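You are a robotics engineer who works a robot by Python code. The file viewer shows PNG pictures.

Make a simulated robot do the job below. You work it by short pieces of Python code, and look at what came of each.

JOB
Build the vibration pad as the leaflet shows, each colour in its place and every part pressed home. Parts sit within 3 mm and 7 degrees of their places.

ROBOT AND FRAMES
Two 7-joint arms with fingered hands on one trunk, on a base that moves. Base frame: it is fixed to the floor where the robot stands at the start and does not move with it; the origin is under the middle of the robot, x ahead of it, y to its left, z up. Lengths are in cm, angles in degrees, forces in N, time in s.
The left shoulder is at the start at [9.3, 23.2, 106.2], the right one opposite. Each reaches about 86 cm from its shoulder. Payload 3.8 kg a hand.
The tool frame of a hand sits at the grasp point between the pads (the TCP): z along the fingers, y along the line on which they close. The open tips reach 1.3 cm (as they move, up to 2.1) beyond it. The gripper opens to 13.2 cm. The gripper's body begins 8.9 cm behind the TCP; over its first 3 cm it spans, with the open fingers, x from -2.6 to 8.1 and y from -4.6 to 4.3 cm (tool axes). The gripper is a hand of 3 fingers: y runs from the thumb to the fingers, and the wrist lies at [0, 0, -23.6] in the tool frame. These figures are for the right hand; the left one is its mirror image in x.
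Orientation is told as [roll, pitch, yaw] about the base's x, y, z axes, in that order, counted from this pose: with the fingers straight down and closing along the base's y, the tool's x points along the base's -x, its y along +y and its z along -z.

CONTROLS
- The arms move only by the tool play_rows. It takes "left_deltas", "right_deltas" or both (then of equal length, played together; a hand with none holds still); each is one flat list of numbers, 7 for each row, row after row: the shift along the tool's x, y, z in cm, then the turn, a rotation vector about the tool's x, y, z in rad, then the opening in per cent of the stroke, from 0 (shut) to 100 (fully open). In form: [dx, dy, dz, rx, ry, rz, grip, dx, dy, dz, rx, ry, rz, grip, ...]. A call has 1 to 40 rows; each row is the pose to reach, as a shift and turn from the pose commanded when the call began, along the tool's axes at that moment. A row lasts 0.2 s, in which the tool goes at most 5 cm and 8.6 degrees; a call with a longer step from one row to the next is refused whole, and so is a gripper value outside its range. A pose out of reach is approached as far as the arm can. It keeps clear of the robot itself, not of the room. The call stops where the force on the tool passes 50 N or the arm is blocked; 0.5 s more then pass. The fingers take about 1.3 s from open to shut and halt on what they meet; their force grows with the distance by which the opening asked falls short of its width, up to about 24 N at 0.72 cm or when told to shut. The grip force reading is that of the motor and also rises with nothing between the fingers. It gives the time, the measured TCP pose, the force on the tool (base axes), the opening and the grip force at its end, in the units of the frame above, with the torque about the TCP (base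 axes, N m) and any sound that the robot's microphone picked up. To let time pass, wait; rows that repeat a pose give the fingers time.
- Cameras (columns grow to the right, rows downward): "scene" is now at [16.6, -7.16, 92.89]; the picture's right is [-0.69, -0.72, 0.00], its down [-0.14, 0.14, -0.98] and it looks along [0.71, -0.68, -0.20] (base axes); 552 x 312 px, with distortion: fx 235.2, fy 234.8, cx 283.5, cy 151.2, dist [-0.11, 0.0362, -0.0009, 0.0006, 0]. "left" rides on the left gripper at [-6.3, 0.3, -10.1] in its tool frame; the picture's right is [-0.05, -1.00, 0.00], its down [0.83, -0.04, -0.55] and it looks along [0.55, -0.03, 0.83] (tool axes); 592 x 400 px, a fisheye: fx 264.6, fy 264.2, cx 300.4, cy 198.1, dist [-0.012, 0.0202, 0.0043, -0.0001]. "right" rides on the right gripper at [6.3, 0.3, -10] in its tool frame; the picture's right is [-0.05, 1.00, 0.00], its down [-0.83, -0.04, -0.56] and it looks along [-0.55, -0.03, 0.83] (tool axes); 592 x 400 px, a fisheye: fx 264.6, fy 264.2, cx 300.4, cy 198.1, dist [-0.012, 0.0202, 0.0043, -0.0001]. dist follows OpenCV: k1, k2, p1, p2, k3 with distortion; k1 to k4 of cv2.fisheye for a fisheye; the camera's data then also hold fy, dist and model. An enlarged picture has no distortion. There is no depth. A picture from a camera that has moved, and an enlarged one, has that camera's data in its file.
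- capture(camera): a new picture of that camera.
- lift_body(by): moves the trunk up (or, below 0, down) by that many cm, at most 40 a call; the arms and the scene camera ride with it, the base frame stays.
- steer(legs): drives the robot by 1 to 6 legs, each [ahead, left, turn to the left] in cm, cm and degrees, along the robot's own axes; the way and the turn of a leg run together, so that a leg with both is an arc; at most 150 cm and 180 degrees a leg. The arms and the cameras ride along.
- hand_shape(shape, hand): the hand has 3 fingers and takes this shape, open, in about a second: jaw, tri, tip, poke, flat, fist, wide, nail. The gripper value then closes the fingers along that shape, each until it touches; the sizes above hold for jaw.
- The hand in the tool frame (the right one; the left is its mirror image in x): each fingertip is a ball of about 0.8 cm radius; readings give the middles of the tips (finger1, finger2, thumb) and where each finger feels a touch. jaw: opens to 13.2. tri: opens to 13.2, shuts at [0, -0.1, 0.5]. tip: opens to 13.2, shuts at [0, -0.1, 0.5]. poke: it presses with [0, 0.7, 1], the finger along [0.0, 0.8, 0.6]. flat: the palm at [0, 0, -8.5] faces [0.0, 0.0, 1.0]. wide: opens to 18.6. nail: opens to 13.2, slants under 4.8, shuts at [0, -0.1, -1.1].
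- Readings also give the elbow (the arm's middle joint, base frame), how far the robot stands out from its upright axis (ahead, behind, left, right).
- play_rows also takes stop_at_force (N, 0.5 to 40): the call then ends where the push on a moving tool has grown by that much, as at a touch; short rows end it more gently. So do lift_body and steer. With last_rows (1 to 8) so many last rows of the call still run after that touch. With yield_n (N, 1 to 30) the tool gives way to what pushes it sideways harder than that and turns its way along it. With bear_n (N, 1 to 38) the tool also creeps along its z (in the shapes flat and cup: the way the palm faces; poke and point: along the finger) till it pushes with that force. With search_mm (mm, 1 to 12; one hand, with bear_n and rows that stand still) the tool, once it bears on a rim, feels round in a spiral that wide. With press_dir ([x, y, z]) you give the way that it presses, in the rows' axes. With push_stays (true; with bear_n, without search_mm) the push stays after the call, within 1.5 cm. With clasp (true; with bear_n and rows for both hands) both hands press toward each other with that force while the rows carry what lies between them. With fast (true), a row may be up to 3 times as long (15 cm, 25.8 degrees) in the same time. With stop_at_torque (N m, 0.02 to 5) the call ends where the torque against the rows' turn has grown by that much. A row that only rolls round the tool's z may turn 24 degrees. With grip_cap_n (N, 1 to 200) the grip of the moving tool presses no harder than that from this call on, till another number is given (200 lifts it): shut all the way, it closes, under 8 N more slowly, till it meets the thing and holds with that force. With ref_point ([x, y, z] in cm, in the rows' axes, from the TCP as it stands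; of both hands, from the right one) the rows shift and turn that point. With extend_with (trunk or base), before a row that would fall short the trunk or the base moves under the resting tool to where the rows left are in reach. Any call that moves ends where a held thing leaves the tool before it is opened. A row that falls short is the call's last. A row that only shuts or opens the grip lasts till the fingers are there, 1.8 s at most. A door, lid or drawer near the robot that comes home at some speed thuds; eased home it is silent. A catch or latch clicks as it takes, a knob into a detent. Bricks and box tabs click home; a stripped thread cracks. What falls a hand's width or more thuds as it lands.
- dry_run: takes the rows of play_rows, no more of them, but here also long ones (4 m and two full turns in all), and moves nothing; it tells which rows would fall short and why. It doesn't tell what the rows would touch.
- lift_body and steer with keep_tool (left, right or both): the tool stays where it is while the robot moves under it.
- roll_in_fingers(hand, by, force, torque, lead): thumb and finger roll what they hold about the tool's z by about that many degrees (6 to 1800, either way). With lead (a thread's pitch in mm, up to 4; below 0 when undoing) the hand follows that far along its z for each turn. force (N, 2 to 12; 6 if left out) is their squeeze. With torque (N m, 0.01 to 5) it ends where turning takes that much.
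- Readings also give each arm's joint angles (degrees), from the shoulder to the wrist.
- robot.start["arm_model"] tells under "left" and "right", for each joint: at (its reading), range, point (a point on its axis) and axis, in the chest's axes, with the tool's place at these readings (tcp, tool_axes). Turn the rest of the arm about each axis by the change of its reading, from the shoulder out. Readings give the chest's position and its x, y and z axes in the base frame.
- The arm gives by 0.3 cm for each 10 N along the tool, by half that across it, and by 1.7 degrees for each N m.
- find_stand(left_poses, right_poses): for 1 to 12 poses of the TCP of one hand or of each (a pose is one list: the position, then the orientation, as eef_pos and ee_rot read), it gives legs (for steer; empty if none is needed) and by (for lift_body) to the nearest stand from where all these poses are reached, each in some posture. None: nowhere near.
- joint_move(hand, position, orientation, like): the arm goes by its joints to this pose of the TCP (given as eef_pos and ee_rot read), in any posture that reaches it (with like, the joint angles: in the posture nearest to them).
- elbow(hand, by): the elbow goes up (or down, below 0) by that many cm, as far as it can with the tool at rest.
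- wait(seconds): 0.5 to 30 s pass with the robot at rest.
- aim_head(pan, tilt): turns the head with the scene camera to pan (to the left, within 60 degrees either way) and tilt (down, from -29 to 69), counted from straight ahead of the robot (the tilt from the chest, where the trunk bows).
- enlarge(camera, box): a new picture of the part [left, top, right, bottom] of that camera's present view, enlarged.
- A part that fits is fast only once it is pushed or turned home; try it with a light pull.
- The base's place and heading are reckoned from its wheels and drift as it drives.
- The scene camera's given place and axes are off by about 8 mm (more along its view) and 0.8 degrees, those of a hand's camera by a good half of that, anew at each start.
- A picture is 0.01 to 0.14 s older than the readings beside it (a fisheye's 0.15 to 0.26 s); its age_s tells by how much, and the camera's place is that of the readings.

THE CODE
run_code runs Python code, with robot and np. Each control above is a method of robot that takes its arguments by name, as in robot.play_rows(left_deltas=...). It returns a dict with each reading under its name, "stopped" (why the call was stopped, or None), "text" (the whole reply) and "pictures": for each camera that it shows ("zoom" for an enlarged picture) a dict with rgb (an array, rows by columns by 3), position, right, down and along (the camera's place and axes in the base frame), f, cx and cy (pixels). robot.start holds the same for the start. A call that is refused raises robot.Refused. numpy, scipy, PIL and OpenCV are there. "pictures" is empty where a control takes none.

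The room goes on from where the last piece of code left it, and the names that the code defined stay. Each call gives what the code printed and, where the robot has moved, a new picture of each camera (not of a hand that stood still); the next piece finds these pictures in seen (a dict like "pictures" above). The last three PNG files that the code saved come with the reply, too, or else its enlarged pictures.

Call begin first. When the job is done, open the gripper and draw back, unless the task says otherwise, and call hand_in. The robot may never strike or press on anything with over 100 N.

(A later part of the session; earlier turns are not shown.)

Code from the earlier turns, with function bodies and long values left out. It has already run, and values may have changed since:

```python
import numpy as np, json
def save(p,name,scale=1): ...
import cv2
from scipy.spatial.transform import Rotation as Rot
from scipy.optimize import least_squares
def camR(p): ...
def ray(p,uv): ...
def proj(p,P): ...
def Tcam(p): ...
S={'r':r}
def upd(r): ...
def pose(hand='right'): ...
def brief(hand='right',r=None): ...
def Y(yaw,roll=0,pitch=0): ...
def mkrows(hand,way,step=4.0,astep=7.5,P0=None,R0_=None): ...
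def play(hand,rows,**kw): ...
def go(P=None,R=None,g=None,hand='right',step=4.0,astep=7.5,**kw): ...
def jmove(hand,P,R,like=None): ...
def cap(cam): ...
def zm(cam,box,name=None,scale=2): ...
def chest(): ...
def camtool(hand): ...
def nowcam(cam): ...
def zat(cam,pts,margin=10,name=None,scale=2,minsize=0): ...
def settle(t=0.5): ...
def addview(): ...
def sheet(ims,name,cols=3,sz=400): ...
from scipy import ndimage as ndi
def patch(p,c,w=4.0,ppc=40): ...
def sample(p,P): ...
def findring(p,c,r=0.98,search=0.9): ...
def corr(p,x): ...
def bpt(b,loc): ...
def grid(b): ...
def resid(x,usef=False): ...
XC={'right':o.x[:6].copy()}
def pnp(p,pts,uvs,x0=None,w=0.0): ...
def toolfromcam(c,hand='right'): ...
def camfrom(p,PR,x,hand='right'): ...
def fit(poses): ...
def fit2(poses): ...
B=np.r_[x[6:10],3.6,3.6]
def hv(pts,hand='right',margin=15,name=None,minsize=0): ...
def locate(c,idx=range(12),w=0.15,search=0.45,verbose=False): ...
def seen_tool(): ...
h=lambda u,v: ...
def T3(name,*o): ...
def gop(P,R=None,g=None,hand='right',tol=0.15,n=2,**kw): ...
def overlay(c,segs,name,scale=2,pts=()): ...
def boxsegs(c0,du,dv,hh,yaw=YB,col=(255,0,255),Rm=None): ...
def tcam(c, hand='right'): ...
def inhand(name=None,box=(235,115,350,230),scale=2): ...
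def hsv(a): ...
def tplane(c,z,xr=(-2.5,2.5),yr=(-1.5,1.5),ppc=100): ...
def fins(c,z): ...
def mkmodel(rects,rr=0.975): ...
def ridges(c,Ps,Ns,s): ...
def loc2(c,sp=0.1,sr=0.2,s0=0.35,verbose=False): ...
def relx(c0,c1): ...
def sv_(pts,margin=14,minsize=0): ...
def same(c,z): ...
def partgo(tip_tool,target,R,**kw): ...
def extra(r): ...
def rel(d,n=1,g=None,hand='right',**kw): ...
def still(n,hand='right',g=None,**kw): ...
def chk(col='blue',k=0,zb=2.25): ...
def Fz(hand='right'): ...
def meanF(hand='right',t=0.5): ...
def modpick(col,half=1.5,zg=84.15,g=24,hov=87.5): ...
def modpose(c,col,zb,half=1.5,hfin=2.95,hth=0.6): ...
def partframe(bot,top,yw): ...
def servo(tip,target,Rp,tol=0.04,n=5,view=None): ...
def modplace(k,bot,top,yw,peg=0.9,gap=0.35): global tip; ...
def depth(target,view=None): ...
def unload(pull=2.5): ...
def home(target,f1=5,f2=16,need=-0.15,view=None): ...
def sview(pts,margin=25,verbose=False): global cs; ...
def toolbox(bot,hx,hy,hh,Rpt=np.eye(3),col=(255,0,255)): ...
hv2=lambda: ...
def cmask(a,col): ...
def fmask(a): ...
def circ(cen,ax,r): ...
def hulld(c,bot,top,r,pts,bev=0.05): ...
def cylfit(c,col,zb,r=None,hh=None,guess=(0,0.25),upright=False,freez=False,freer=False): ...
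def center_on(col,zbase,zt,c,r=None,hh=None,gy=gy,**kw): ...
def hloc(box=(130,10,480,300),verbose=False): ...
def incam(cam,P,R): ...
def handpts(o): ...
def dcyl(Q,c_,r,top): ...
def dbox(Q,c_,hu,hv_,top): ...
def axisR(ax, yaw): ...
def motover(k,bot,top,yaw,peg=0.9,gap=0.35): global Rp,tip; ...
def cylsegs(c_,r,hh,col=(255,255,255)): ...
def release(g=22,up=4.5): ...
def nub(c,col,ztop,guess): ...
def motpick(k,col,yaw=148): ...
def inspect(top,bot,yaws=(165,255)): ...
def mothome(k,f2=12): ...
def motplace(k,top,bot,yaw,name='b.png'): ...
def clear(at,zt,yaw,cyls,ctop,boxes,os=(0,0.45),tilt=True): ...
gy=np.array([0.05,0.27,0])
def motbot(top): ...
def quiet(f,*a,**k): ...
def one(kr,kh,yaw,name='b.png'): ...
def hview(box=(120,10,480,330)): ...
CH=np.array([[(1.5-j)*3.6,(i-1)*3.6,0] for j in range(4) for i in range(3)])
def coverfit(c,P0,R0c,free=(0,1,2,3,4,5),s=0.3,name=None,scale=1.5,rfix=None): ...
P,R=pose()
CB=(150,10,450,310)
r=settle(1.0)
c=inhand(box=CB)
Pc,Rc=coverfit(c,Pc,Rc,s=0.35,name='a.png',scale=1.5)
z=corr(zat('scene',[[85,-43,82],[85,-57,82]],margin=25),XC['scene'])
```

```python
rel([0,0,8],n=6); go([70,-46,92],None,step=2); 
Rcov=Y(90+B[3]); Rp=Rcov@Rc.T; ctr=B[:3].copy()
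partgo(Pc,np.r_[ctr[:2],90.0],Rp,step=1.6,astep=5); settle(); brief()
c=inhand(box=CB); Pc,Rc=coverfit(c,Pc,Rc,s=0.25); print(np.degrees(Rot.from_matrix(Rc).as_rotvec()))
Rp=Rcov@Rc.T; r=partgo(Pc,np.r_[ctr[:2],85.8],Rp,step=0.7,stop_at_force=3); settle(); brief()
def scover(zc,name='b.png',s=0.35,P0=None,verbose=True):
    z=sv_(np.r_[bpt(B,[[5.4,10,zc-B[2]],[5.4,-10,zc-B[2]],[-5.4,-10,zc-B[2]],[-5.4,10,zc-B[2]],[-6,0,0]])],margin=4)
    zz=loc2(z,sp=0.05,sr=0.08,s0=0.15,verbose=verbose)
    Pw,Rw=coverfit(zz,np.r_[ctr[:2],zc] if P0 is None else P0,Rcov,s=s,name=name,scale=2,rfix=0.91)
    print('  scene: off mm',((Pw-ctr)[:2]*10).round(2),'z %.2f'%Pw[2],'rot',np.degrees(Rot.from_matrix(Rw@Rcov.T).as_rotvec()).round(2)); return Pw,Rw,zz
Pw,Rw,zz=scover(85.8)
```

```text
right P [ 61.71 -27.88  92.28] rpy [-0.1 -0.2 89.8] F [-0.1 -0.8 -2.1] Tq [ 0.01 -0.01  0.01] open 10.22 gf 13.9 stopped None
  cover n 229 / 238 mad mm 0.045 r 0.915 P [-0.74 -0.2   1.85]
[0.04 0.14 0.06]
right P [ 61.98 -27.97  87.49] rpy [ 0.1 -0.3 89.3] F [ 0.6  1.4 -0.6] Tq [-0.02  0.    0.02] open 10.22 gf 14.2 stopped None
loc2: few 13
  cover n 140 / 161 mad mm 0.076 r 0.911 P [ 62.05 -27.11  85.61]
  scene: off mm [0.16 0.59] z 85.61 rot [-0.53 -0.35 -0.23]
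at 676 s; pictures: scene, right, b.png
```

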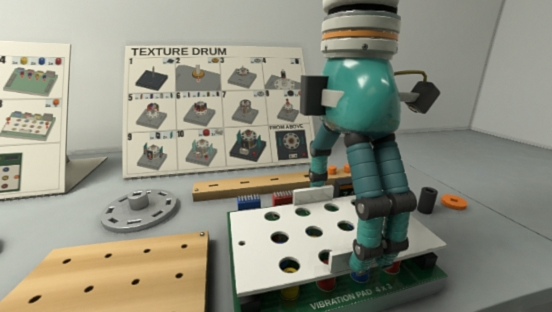

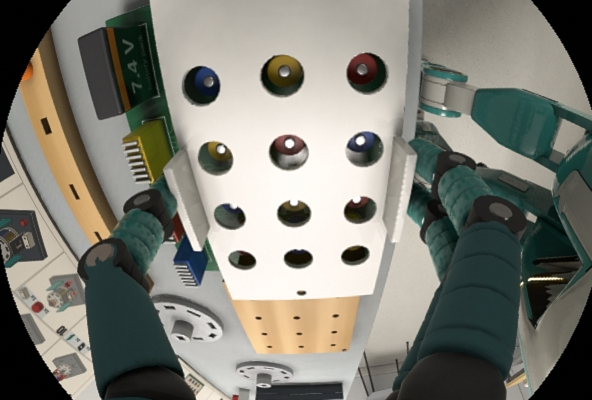

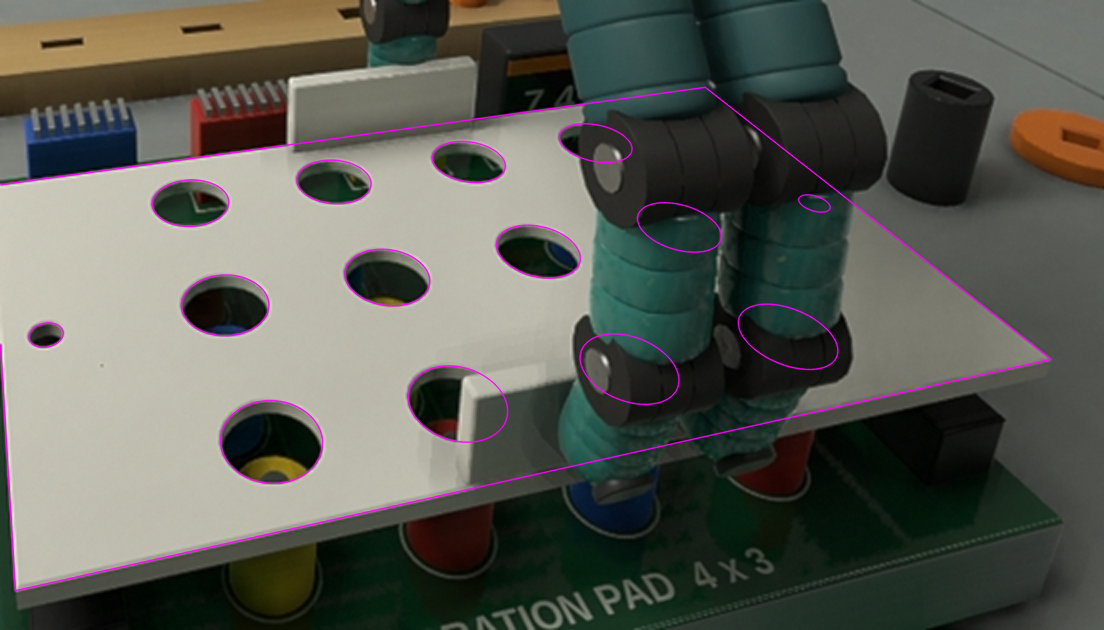

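```python
r=rel([0,-0.03,-0.65],n=4,stop_at_force=2.5); settle(); brief()
Pw,Rw,zz=scover(85.0)
c=inhand(box=CB); Pc,Rc=coverfit(c,Pc,Rc,s=0.2); print(np.degrees(Rot.from_matrix(Rc).as_rotvec()))
def covertop(c,dz,name,ppc=70):
    xs=np.arange(7.2,-7.2,-1/ppc); ys=np.arange(-5.4,5.4,1/ppc)
    Q=np.stack(np.broadcast_arrays(xs[:,None],ys[None,:],np.array(dz)),-1).astype(float)@Rc.T+Pc
    im=np.nan_to_num(sample(c,Q)).astype(np.uint8).copy()
    for k in CH:
        ce=(int(round((k[1]+5.4)*ppc*16)),int(round((7.2-k[0])*ppc*16))); cv2.circle(im,ce,int(0.3*ppc*16),(0,255,0),1,cv2.LINE_AA,4); cv2.circle(im,ce,int(0.8*ppc*16),(255,0,255),1,cv2.LINE_AA,4)
    save(im,name)
covertop(c,Pw[2]-84.42,'a.png')
```

```text
right P [ 61.87 -27.89  86.81] rpy [ 0.1 -0.3 89.3] F [ 0.2  0.3 -0.5] Tq [-0.02  0.    0.01] open 10.22 gf 14.1 stopped None
loc2: few 7
  cover n 142 / 159 mad mm 0.076 r 0.917 P [ 61.97 -27.11  84.97]
  scene: off mm [-0.62  0.66] z 84.97 rot [-0.48 -0.33 -0.2 ]
  cover n 234 / 240 mad mm 0.036 r 0.909 P [-0.74 -0.2   1.86]
[0.04 0.06 0.08]
at 678 s; pictures: scene, right, b.png, a.png
```

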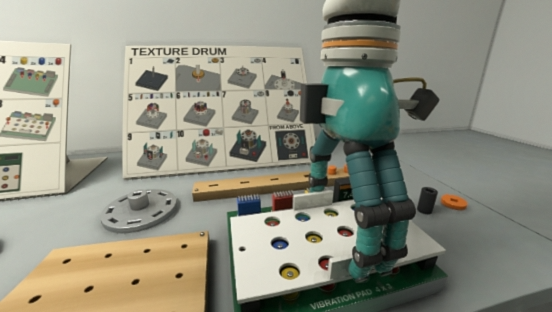

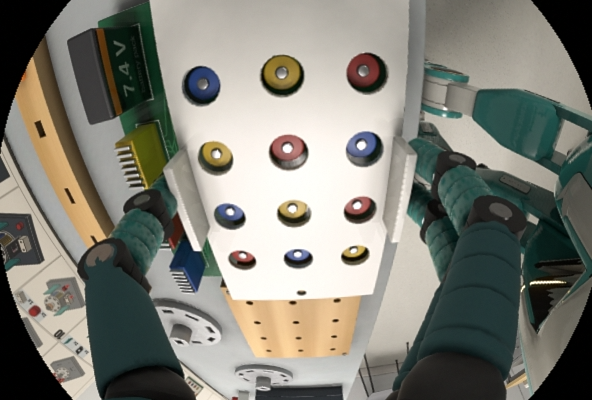

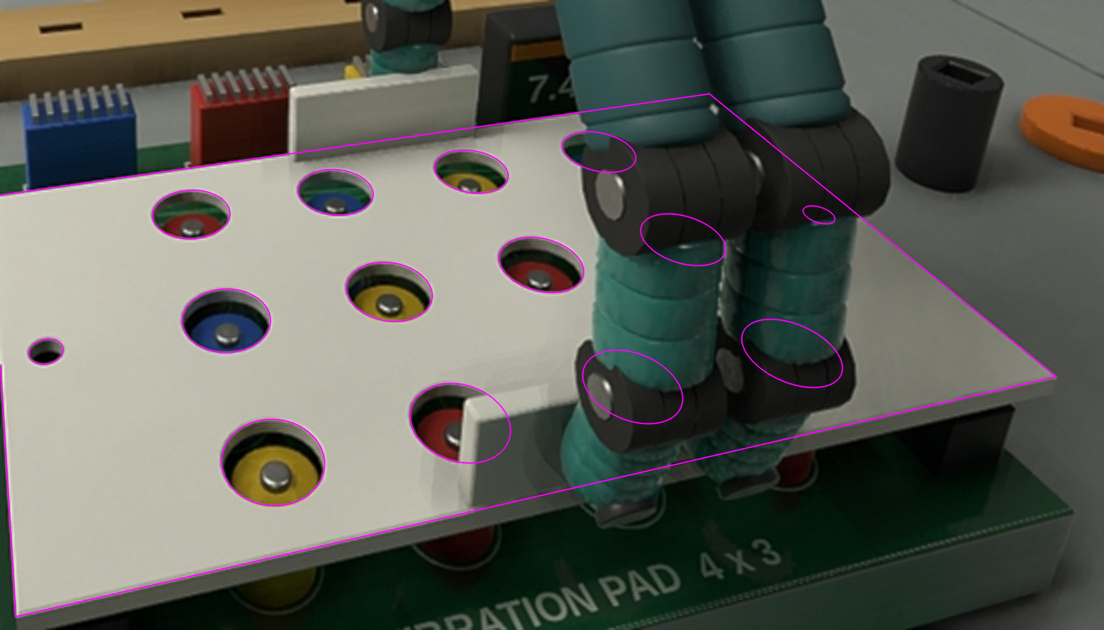

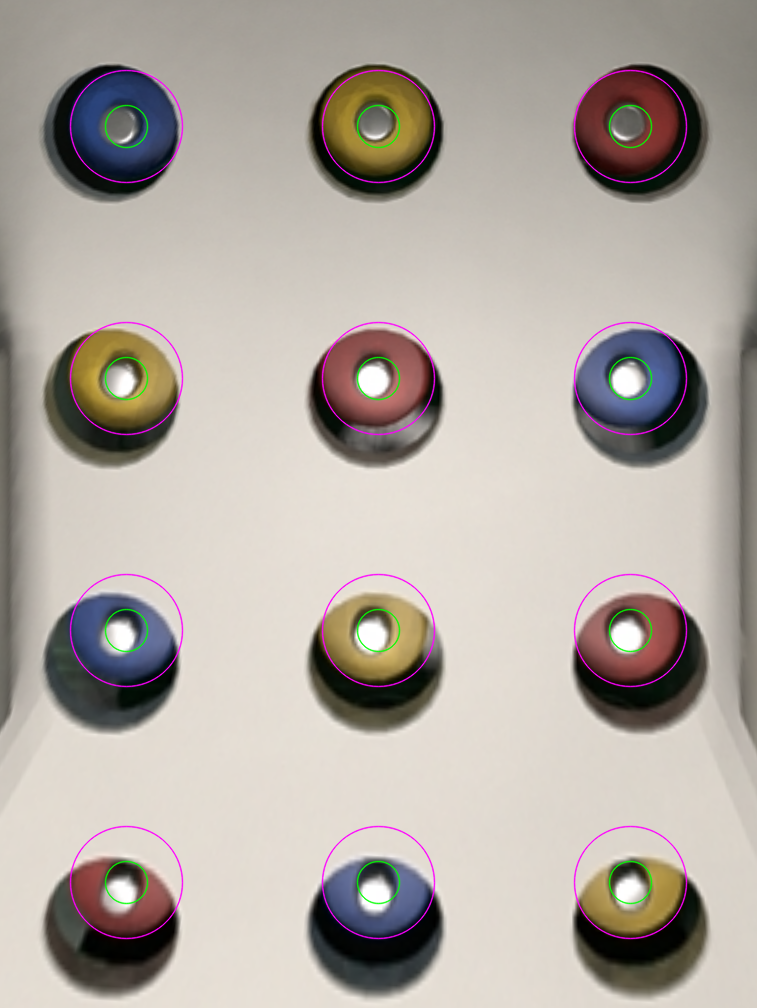

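```python
for i in range(4):
    e=(ctr-Pw)[:2]
    if np.abs(e).max()<0.04: break
    rel([e[0]*0.8,e[1]*0.8,0]); settle(); Pw,Rw,zz=scover(Pw[2],verbose=False)
r=rel([0,0,-0.55],n=6,stop_at_force=2.5); settle(); brief(); extra(r)
Pw,Rw,zz=scover(Pw[2]-0.5)
c=inhand(box=CB); Pc,Rc=coverfit(c,Pc,Rc,s=0.15); print(np.degrees(Rot.from_matrix(Rc).as_rotvec())); covertop(c,Pw[2]-84.42,'a.png')
```

```text
loc2: few 6
  cover n 141 / 161 mad mm 0.074 r 0.918 P [ 62.07 -27.13  85.02]
  scene: off mm [0.33 0.41] z 85.02 rot [-0.5  -0.3  -0.22]
loc2: few 4
  cover n 143 / 161 mad mm 0.068 r 0.914 P [ 62.07 -27.13  85.02]
  scene: off mm [0.35 0.41] z 85.02 rot [-0.47 -0.35 -0.21]
loc2: few 5
  cover n 139 / 160 mad mm 0.067 r 0.910 P [ 61.94 -27.22  84.97]
  scene: off mm [-0.92 -0.43] z 84.97 rot [-0.57 -0.33 -0.24]
loc2: few 6
  cover n 139 / 162 mad mm 0.061 r 0.914 P [ 62.06 -27.24  85.04]
  scene: off mm [ 0.2  -0.69] z 85.04 rot [-0.52 -0.33 -0.22]
right P [ 62.   -28.01  86.22] rpy [ 0.1 -0.3 89.3] F [ 0.1 -0.7 -1.2] Tq [ 0.01  0.   -0.04] open 10.22 gf 13.6 stopped None
   > right_touch: [[1.19, 5.35, 0.51], [-1.12, 5.24, 0.48], [0.02, -5.5, 0.23]]
loc2: few 8
  cover n 141 / 153 mad mm 0.069 r 0.918 P [ 62.09 -27.15  84.45]
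  scene: off mm [0.55 0.28] z 84.45 rot [-0.51 -0.32 -0.24]
  cover n 237 / 240 mad mm 0.041 r 0.913 P [-0.74 -0.2   1.86]
[0.01 0.13 0.07]
at 683 s; pictures: scene, right, b.png, a.png
```

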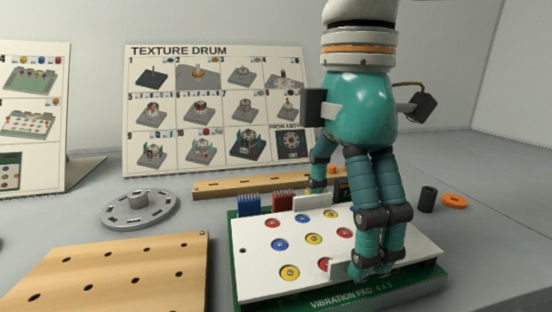

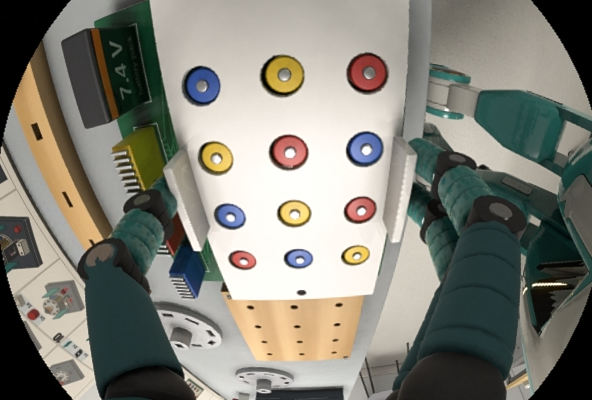

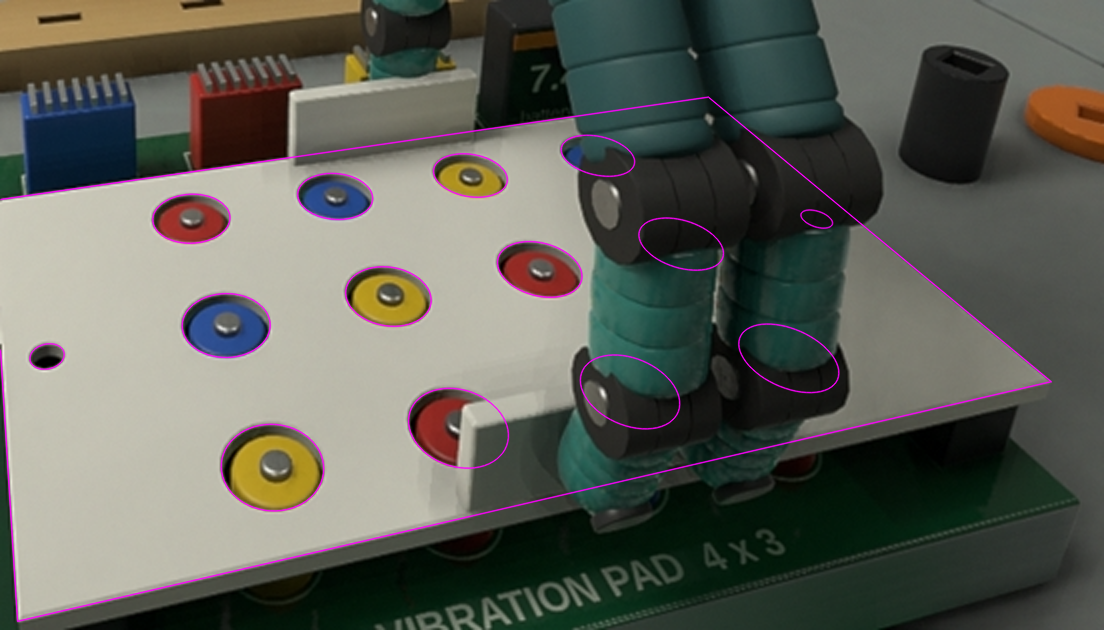

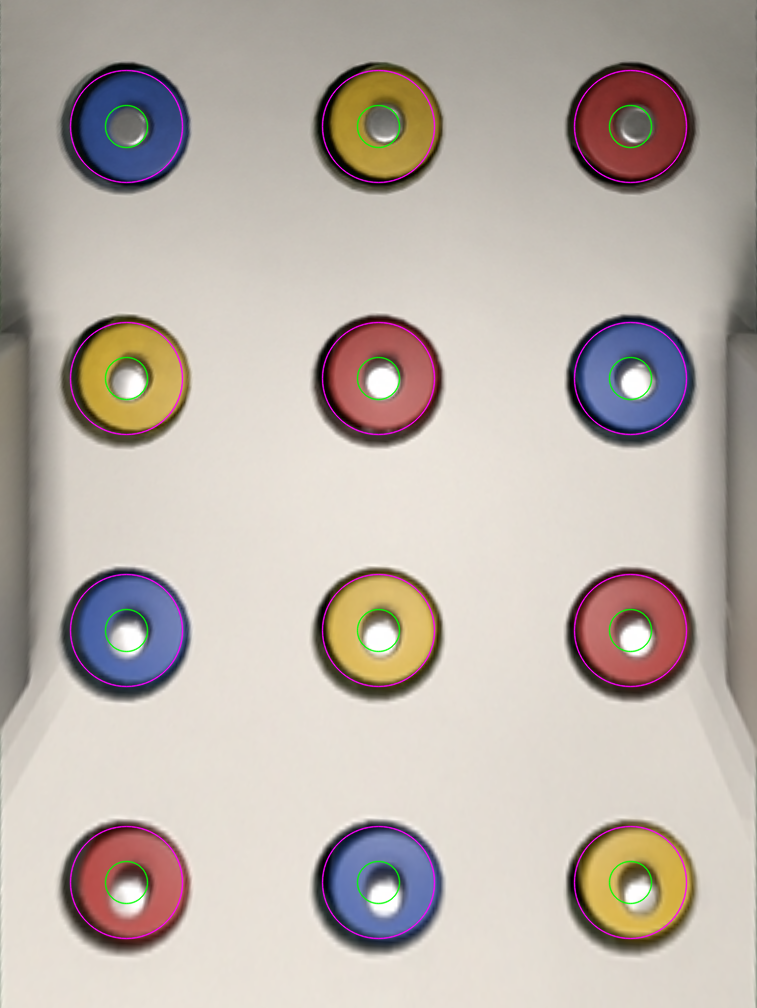

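```python
rel([-0.04,0,0]); r=rel([0,0,-0.25],n=3,stop_at_force=2.5); settle(); Pw,Rw,zz=scover(Pw[2]-0.2)
r=still(8,bear_n=4); brief(); extra(r)
Pw,Rw,zz=scover(84.1)
c=inhand(box=CB); Pc,Rc=coverfit(c,Pc,Rc,s=0.15); print(np.degrees(Rot.from_matrix(Rc).as_rotvec())); covertop(c,Pw[2]-84.36,'a.png')
```

```text
loc2: few 6
  cover n 154 / 158 mad mm 0.051 r 0.916 P [ 62.01 -27.13  84.29]
  scene: off mm [-0.28  0.47] z 84.29 rot [-0.01 -0.26 -0.21]
right P [ 61.98 -27.99  85.88] rpy [ 0.1 -0.4 89.1] F [-0.3  0.1  2.8] Tq [ 0.02  0.06 -0.02] open 10.2 gf 14.1 stopped None
   > right_mean force: [-0.4, -0.53, 2.71] | right_touch: [[1.24, 5.29, 0.55], [-1.13, 5.25, 0.51], [-0.03, -5.55, 0.16]]
loc2: few 8
  cover n 156 / 159 mad mm 0.055 r 0.916 P [ 62.01 -27.12  84.27]
  scene: off mm [-0.25  0.53] z 84.27 rot [-0.02 -0.04 -0.24]
  cover n 231 / 240 mad mm 0.038 r 0.916 P [-0.75 -0.2   1.81]
[-0.07 -0.4   0.07]
at 687 s; pictures: scene, b.png, a.png
```

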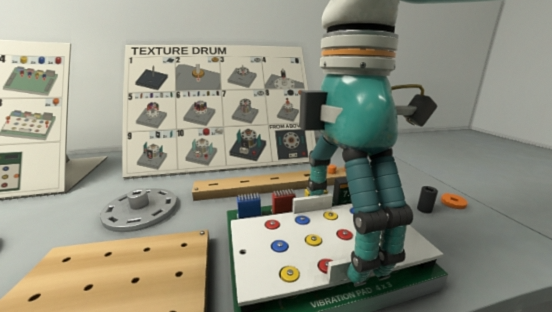

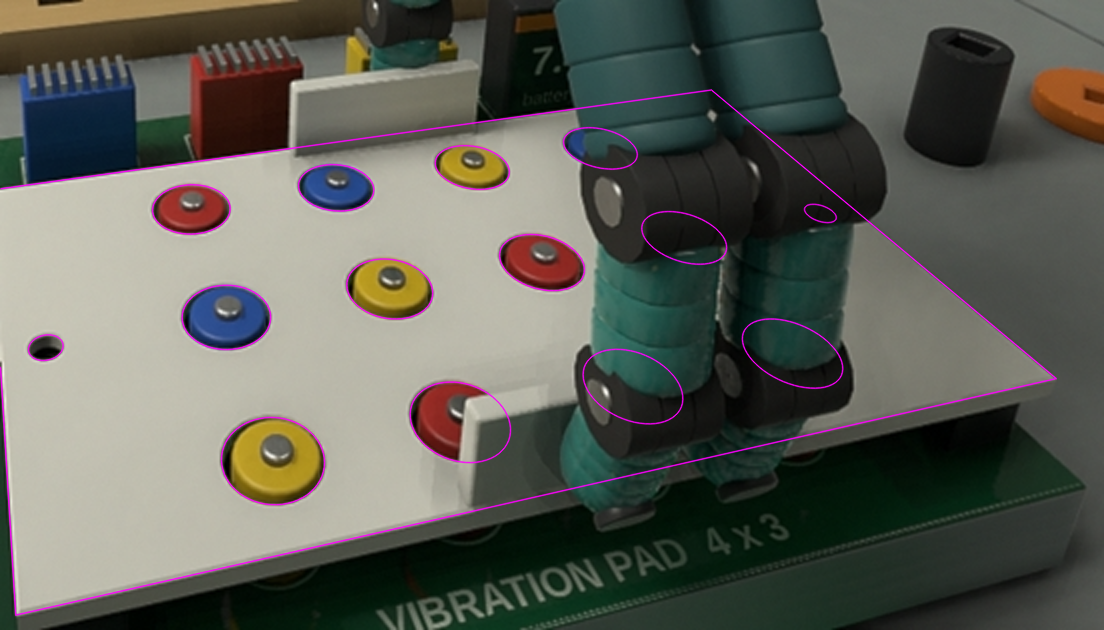

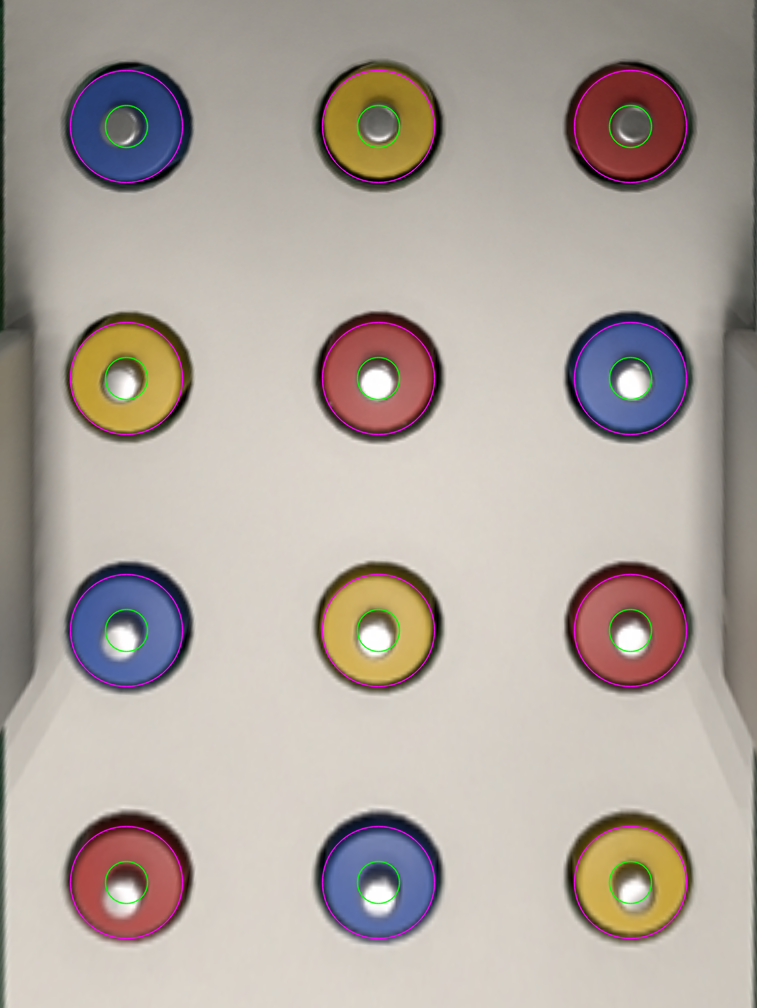

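```python
r=still(8,bear_n=10,grip_cap_n=20); brief(); extra(r)
Pw,Rw,zz=scover(84.2)
z=same(zz,zat('scene',[bpt(B,[[-5,-9.1,1.5]])[0]],margin=22))
segs=[(bpt(B,[[-5.4,-6,q],[-5.4,-10,q],[0,-10,q]]),col) for q,col in((2.0,(255,0,255)),(1.5,(0,255,255)))]+[(bpt(B,[[-5,-8.3,0],[-5,-8.3,1.5],[-5,-9.9,1.5],[-5,-9.9,0]]),(255,255,0))]
overlay(z,segs,'a.png');
```

```text
right P [ 61.99 -27.98  85.84] rpy [ 0.  -0.4 89.1] F [ 1.7 -1.8  7. ] Tq [-0.02  0.09  0.01] open 10.15 gf 20.3 stopped None
   > right_mean force: [-0.48, -1.18, 8.14] | right_touch: [[1.22, 5.23, 0.48], [-1.04, 5.27, 0.48], [-0.03, -5.44, 0.19]]
loc2: few 6
  cover n 154 / 158 mad mm 0.060 r 0.919 P [ 62.03 -27.13  84.27]
  scene: off mm [-0.08  0.48] z 84.27 rot [ 0.01 -0.07 -0.2 ]
at 689 s; pictures: scene, b.png, a.png
```

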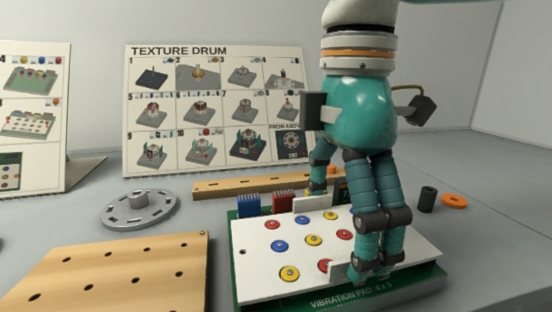

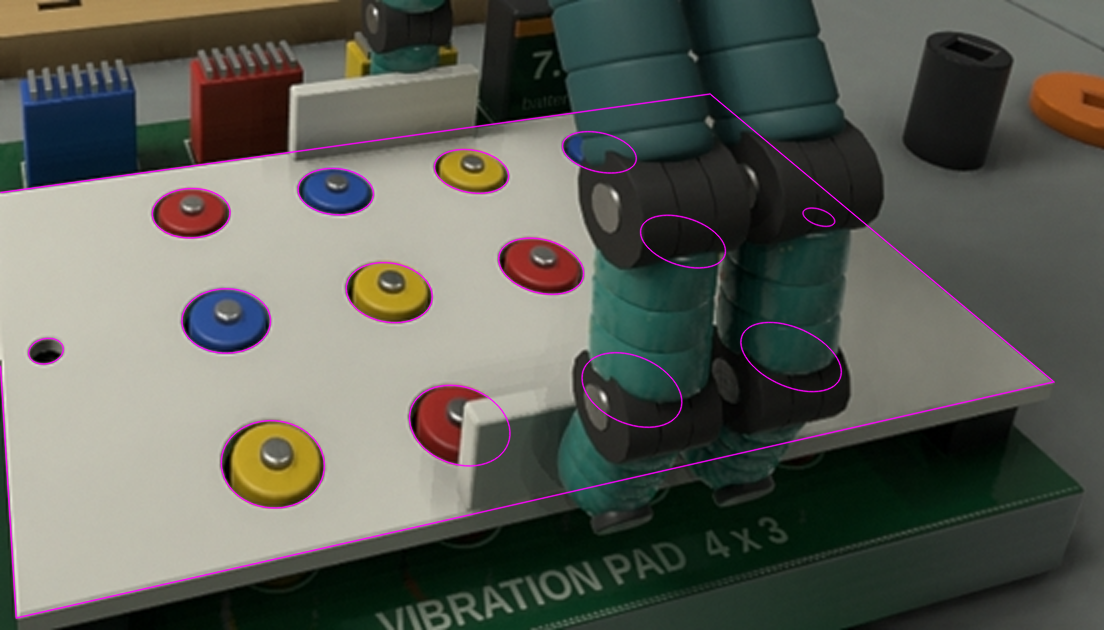

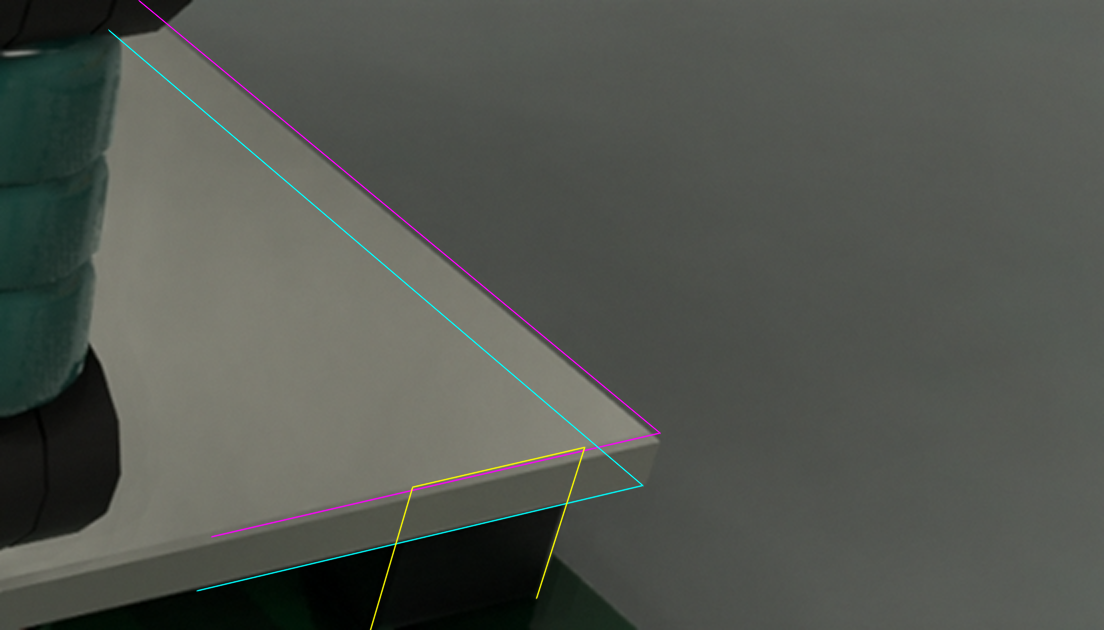

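```python
for i in range(5):
    F=meanF(); print(F)
    if F[2]<0.8: break
    rel([0,0,float(np.clip(F[2]*0.035,0.05,0.4))],n=2)
for i in range(3):
    settle(); Pw,Rw,zz=scover(84.27,verbose=False); e=(ctr-Pw)[:2]
    if np.abs(e).max()<0.035: break
    rel([e[0]*0.7,e[1]*0.7,0])
brief()
r=go(g=88); r=still(3); brief(); extra(r); print(r['right_fingertips'])
Pw,Rw,zz=scover(84.27,verbose=False)
r=rel([0,0,7],n=8,stop_at_force=3); settle(); brief()
Pw,Rw,zz=scover(84.27)
```

```text
[ 1.07 -1.68  7.48]
[ 0.32 -0.72  2.35]
[-0.27 -0.18 -0.03]
loc2: few 6
  cover n 155 / 159 mad mm 0.054 r 0.919 P [ 62.01 -27.12  84.26]
  scene: off mm [-0.22  0.59] z 84.26 rot [-0.05 -0.1  -0.22]
loc2: few 6
  cover n 157 / 161 mad mm 0.052 r 0.918 P [ 62.01 -27.16  84.26]
  scene: off mm [-0.24  0.09] z 84.26 rot [-0.04 -0.07 -0.25]
right P [ 61.97 -28.03  85.87] rpy [ 0.1 -0.4 89.1] F [1.2 1.5 2. ] Tq [-0.    0.05 -0.01] open 10.12 gf 20.5 stopped None
right P [ 61.9  -28.03  85.8 ] rpy [-0.1 -0.3 89.2] F [0.5 0.  0.5] Tq [ 0.01 -0.01  0.  ] open 11.45 gf 0.0 stopped None
   > right_mean force: [0.01, 0.2, -0.17]
[[1.25, 6.63, 0.51], [-1.19, 6.67, 0.59], [-0.09, -6.81, 0.45]]
loc2: few 6
  cover n 158 / 166 mad mm 0.059 r 0.917 P [ 61.99 -27.17  84.27]
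  scene: off mm [-0.47  0.01] z 84.27 rot [ 0.02 -0.06 -0.24]
right P [ 62.05 -28.08  92.93] rpy [-0.1 -0.3 89.2] F [-0.3 -0.6  0.1] Tq [-0.02 -0.01  0.01] open 11.45 gf 0.1 stopped None
loc2: few 4
  cover n 208 / 212 mad mm 0.058 r 0.917 P [ 61.99 -27.18  84.27]
  scene: off mm [-0.44 -0.01] z 84.27 rot [-0.01 -0.06 -0.24]
at 698 s; pictures: scene, right, b.png
```

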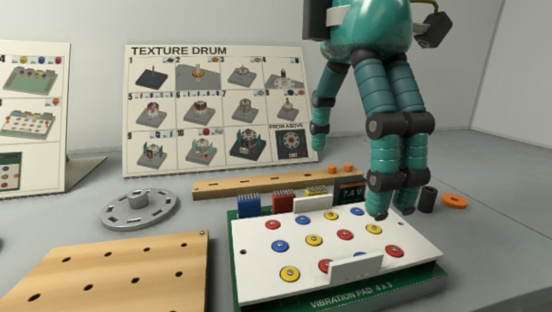

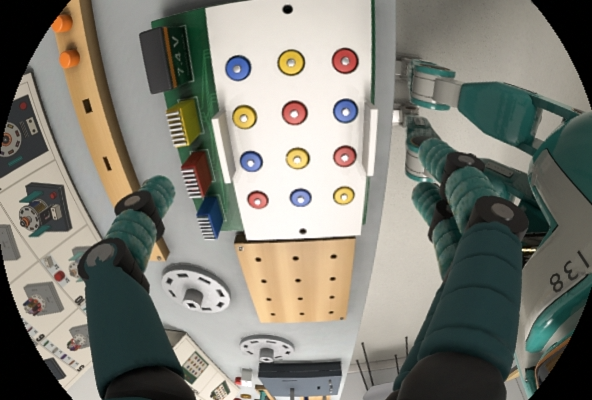

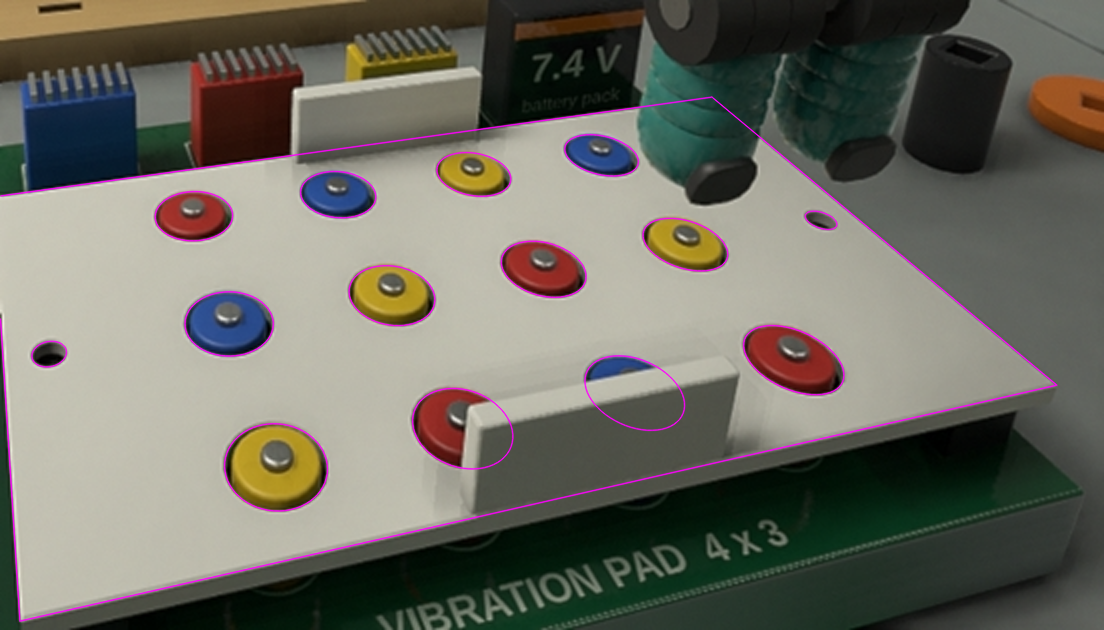

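```python
pins=np.array([[82.05,-37.5],[82.02,-41.0]])
def cmask(a,col):
    q=hsv(a); hu,s_,v=q[...,0],q[...,1],q[...,2]
    if col=='orange': return (hu>4)&(hu<14)&(s_>130)
Rk=Y(90); go(np.r_[pins[0],92],Rk,g=16,step=3); go(np.r_[pins[0],86.0]-Rk@gy,Rk,step=1.5); still(2); settle(); brief()
P,R=pose(); c=inhand(box=(245,100,345,200)); b,t,im=cylfit(c,'orange',P[2]-81.6,r=0.8,hh=1.35,freer=True); save(im,'a.png')
z=corr(zat('scene',[np.r_[pins[0],82.3],np.r_[pins[1],82.3]],margin=14),XC['scene'])
overlay(z,cylsegs(np.r_[pins[0],81.6],0.8,1.35)+cylsegs(np.r_[pins[1],81.6],0.8,1.35),'b.png');
```

```text
right P [ 81.99 -37.48  86.08] rpy [ 0.2  0.2 90.2] F [-1.3  0.2 -0.2] Tq [ 0.01  0.01 -0.01] open 2.18 gf 0.0 stopped None
  cyl bot [ 0.1  -0.08  4.48] top [ 0.06 -0.09  3.13] r 0.799 n 284 inl 283 med px 0.33
at 703 s; pictures: scene, right, a.png, b.png
```

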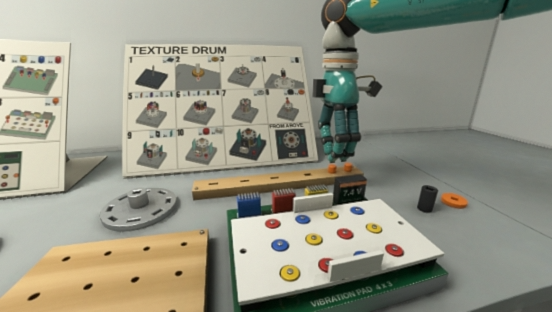

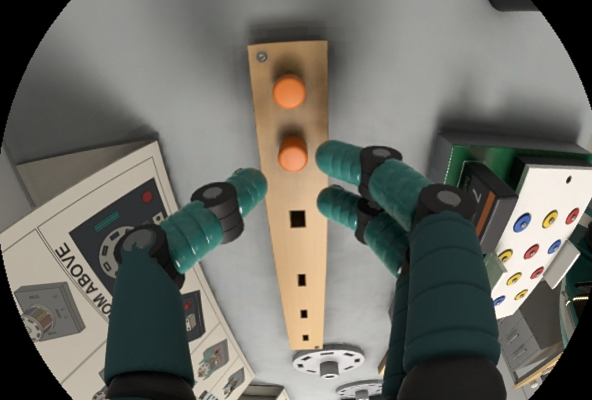

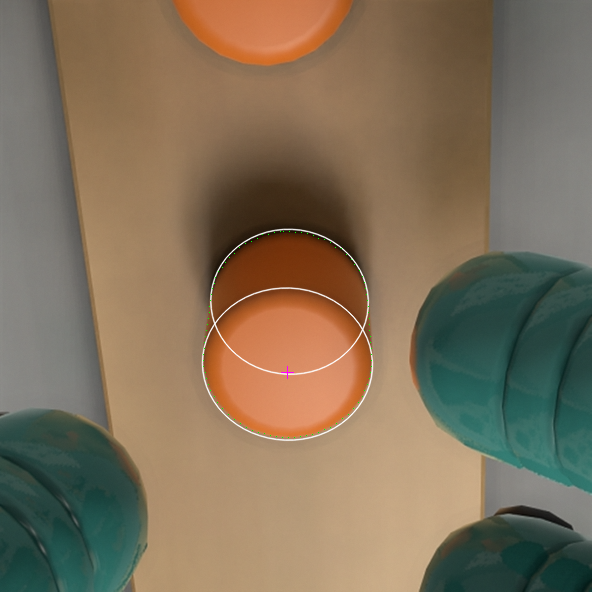

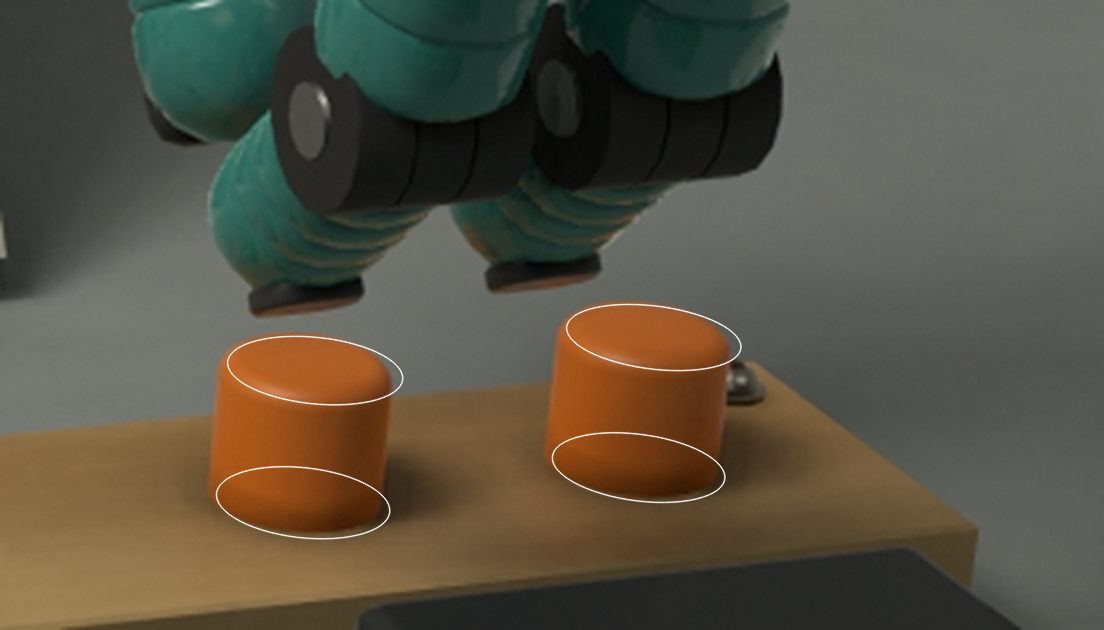

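```python
ZS=81.62; PH=1.4; gy=np.array([0.03,0.25,0]); MB=(245,125,345,225)
def pincenter(tol=(0.06,0.1),n=3,box=MB):
    for i in range(n):
        settle(); P,R=pose(); b,t,im=cylfit(inhand(box=box),'orange',P[2]-ZS,r=0.8,hh=PH); e=np.r_[((b+t)/2)[:2],0]-gy
        if (abs(e[0])<tol[0] and abs(e[1])<tol[1]) or i==n-1: return b,t,im
        d=R@e; rel([d[0],d[1],0])
pincenter(n=2,box=(245,100,345,200))
P,R=pose(); r=rel([0,0,83.35-P[2]],n=5,stop_at_force=3); b0,t0,im0=pincenter(); brief()
r=still(6,bear_n=2); brief(); extra(r); print(r['right_fingertips'])
P,R=pose(); b0,t0,im0=cylfit(inhand(box=MB),'orange',P[2]-ZS,r=0.8,hh=PH,freez=True); save(im0,'a.png')
z=corr(zat('scene',[np.r_[pins[0],82.3],np.r_[pins[1],82.3]],margin=14),XC['scene']); save(z,'b.png',1.5)
```

```text
cyl bot [ 0.09 -0.08  4.46] top [ 0.12 -0.07  3.06] r 0.800 n 282 inl 282 med px 0.39
  cyl bot [0.06 0.29 4.23] top [0.17 0.31 2.83] r 0.800 n 260 inl 214 med px 0.50
  cyl bot [0.14 0.26 1.9 ] top [0.17 0.27 0.5 ] r 0.800 n 384 inl 286 med px 0.65
  cyl bot [-0.01  0.23  1.81] top [0.09 0.22 0.41] r 0.800 n 347 inl 273 med px 0.74
right P [ 82.41 -37.58  83.43] rpy [-0.1  0.3 90.2] F [0.3 0.2 0.5] Tq [ 0.   -0.03  0.02] open 2.18 gf 0.1 stopped None
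right P [ 82.4  -37.49  83.08] rpy [-0.   0.3 90.2] F [-0.1 -0.9  1.8] Tq [ 0.03  0.04 -0.02] open 2.18 gf 0.1 stopped None
   > right_mean force: [-0.3, -0.01, 1.2] | right_touch: [[1.1, 1.76, 1.41], [-1.31, 1.74, 1.44], -]
[[1.2, 1.8, 0.51], [-1.18, 1.78, 0.46], [0.0, -2.02, 0.36]]
  cyl bot [-0.03  0.22  1.71] top [-0.03  0.22  0.31] r 0.800 n 354 inl 310 med px 0.51
at 709 s; pictures: scene, right, a.png, b.png
```

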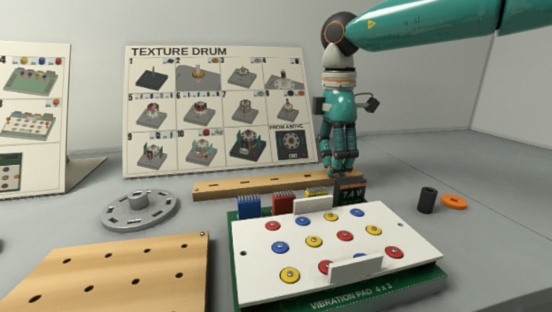

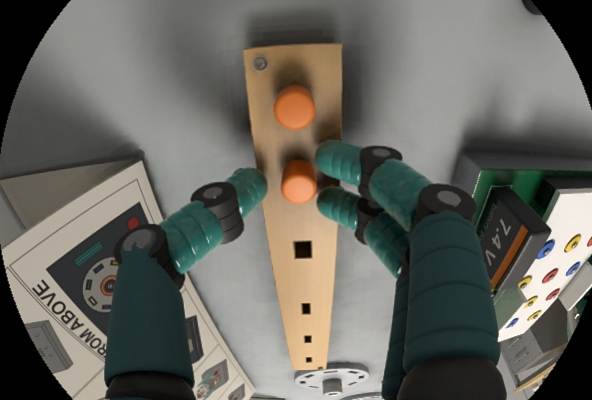

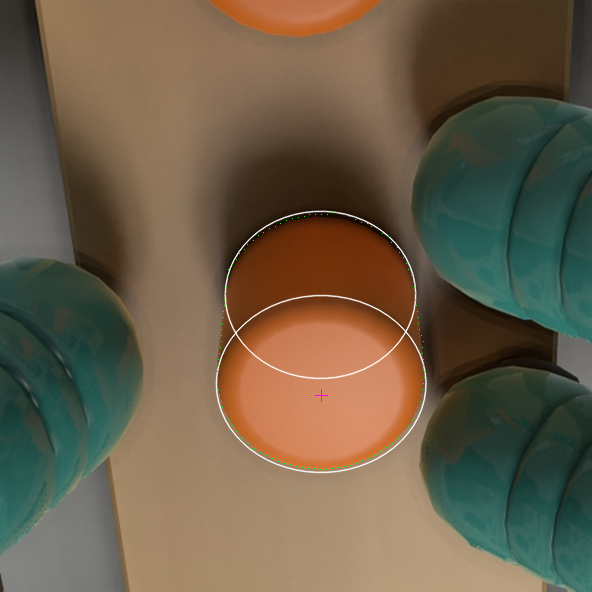

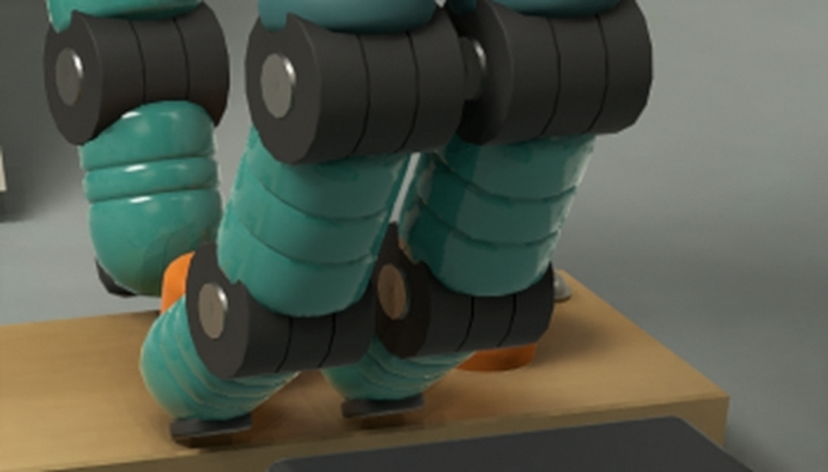

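```python
rel([0,0,0.05]); zb=1.47
b0,t0,im0=cylfit(inhand(box=MB),'orange',zb,r=0.785,hh=PH)
r=go(g=0,grip_cap_n=10); r=still(4); r=settle(); brief(); extra(r); print(r['right_fingertips'])
i1=inhand(box=MB)
r=rel([0,0,2.6],n=9,stop_at_force=8); r=settle(1.0); brief(); extra(r); print(r['right_fingertips'])
i2=inhand(box=MB); b2,t2,im2=cylfit(i2,'orange',zb,r=0.785,hh=PH)
sheet([im0,i1,im2],'a.png',3,400)
z=corr(zat('scene',[np.r_[pins[0],84],np.r_[pins[1],83]],margin=16),XC['scene']); save(z,'b.png',1.5)
```

```text
cyl bot [0.08 0.21 1.47] top [0.14 0.22 0.07] r 0.785 n 449 inl 304 med px 0.83
right P [ 82.43 -37.46  83.08] rpy [-0.1  0.3 90.2] F [ 0.3 -0.2  1.9] Tq [ 0.    0.04 -0.02] open 0.6 gf 9.6 stopped None
   > right_mean force: [0.27, -0.4, 2.52] | right_touch: [[0.68, 0.61, 0.65], [-0.83, 0.78, 0.63], [0.06, -0.58, 0.44]]
[[1.23, 0.89, 0.51], [-1.2, 1.07, 0.53], [-0.01, -1.11, 0.45]]
right P [ 82.44 -37.5   85.71] rpy [-0.1  0.3 90.2] F [0.3 0.2 0.2] Tq [0.02 0.04 0.  ] open 0.55 gf 9.8 stopped None
   > right_mean force: [0.09, 0.0, 0.25] | right_touch: [[0.63, 0.66, 0.49], [-0.71, 0.69, 0.47], [0.02, -0.48, 0.43]]
[[1.23, 0.89, 0.51], [-1.2, 1.07, 0.53], [-0.01, -1.11, 0.45]]
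  cyl bot [0.07 0.21 1.47] top [0.22 0.25 0.07] r 0.785 n 179 inl 123 med px 0.58
at 715 s; pictures: scene, right, a.png, b.png
```

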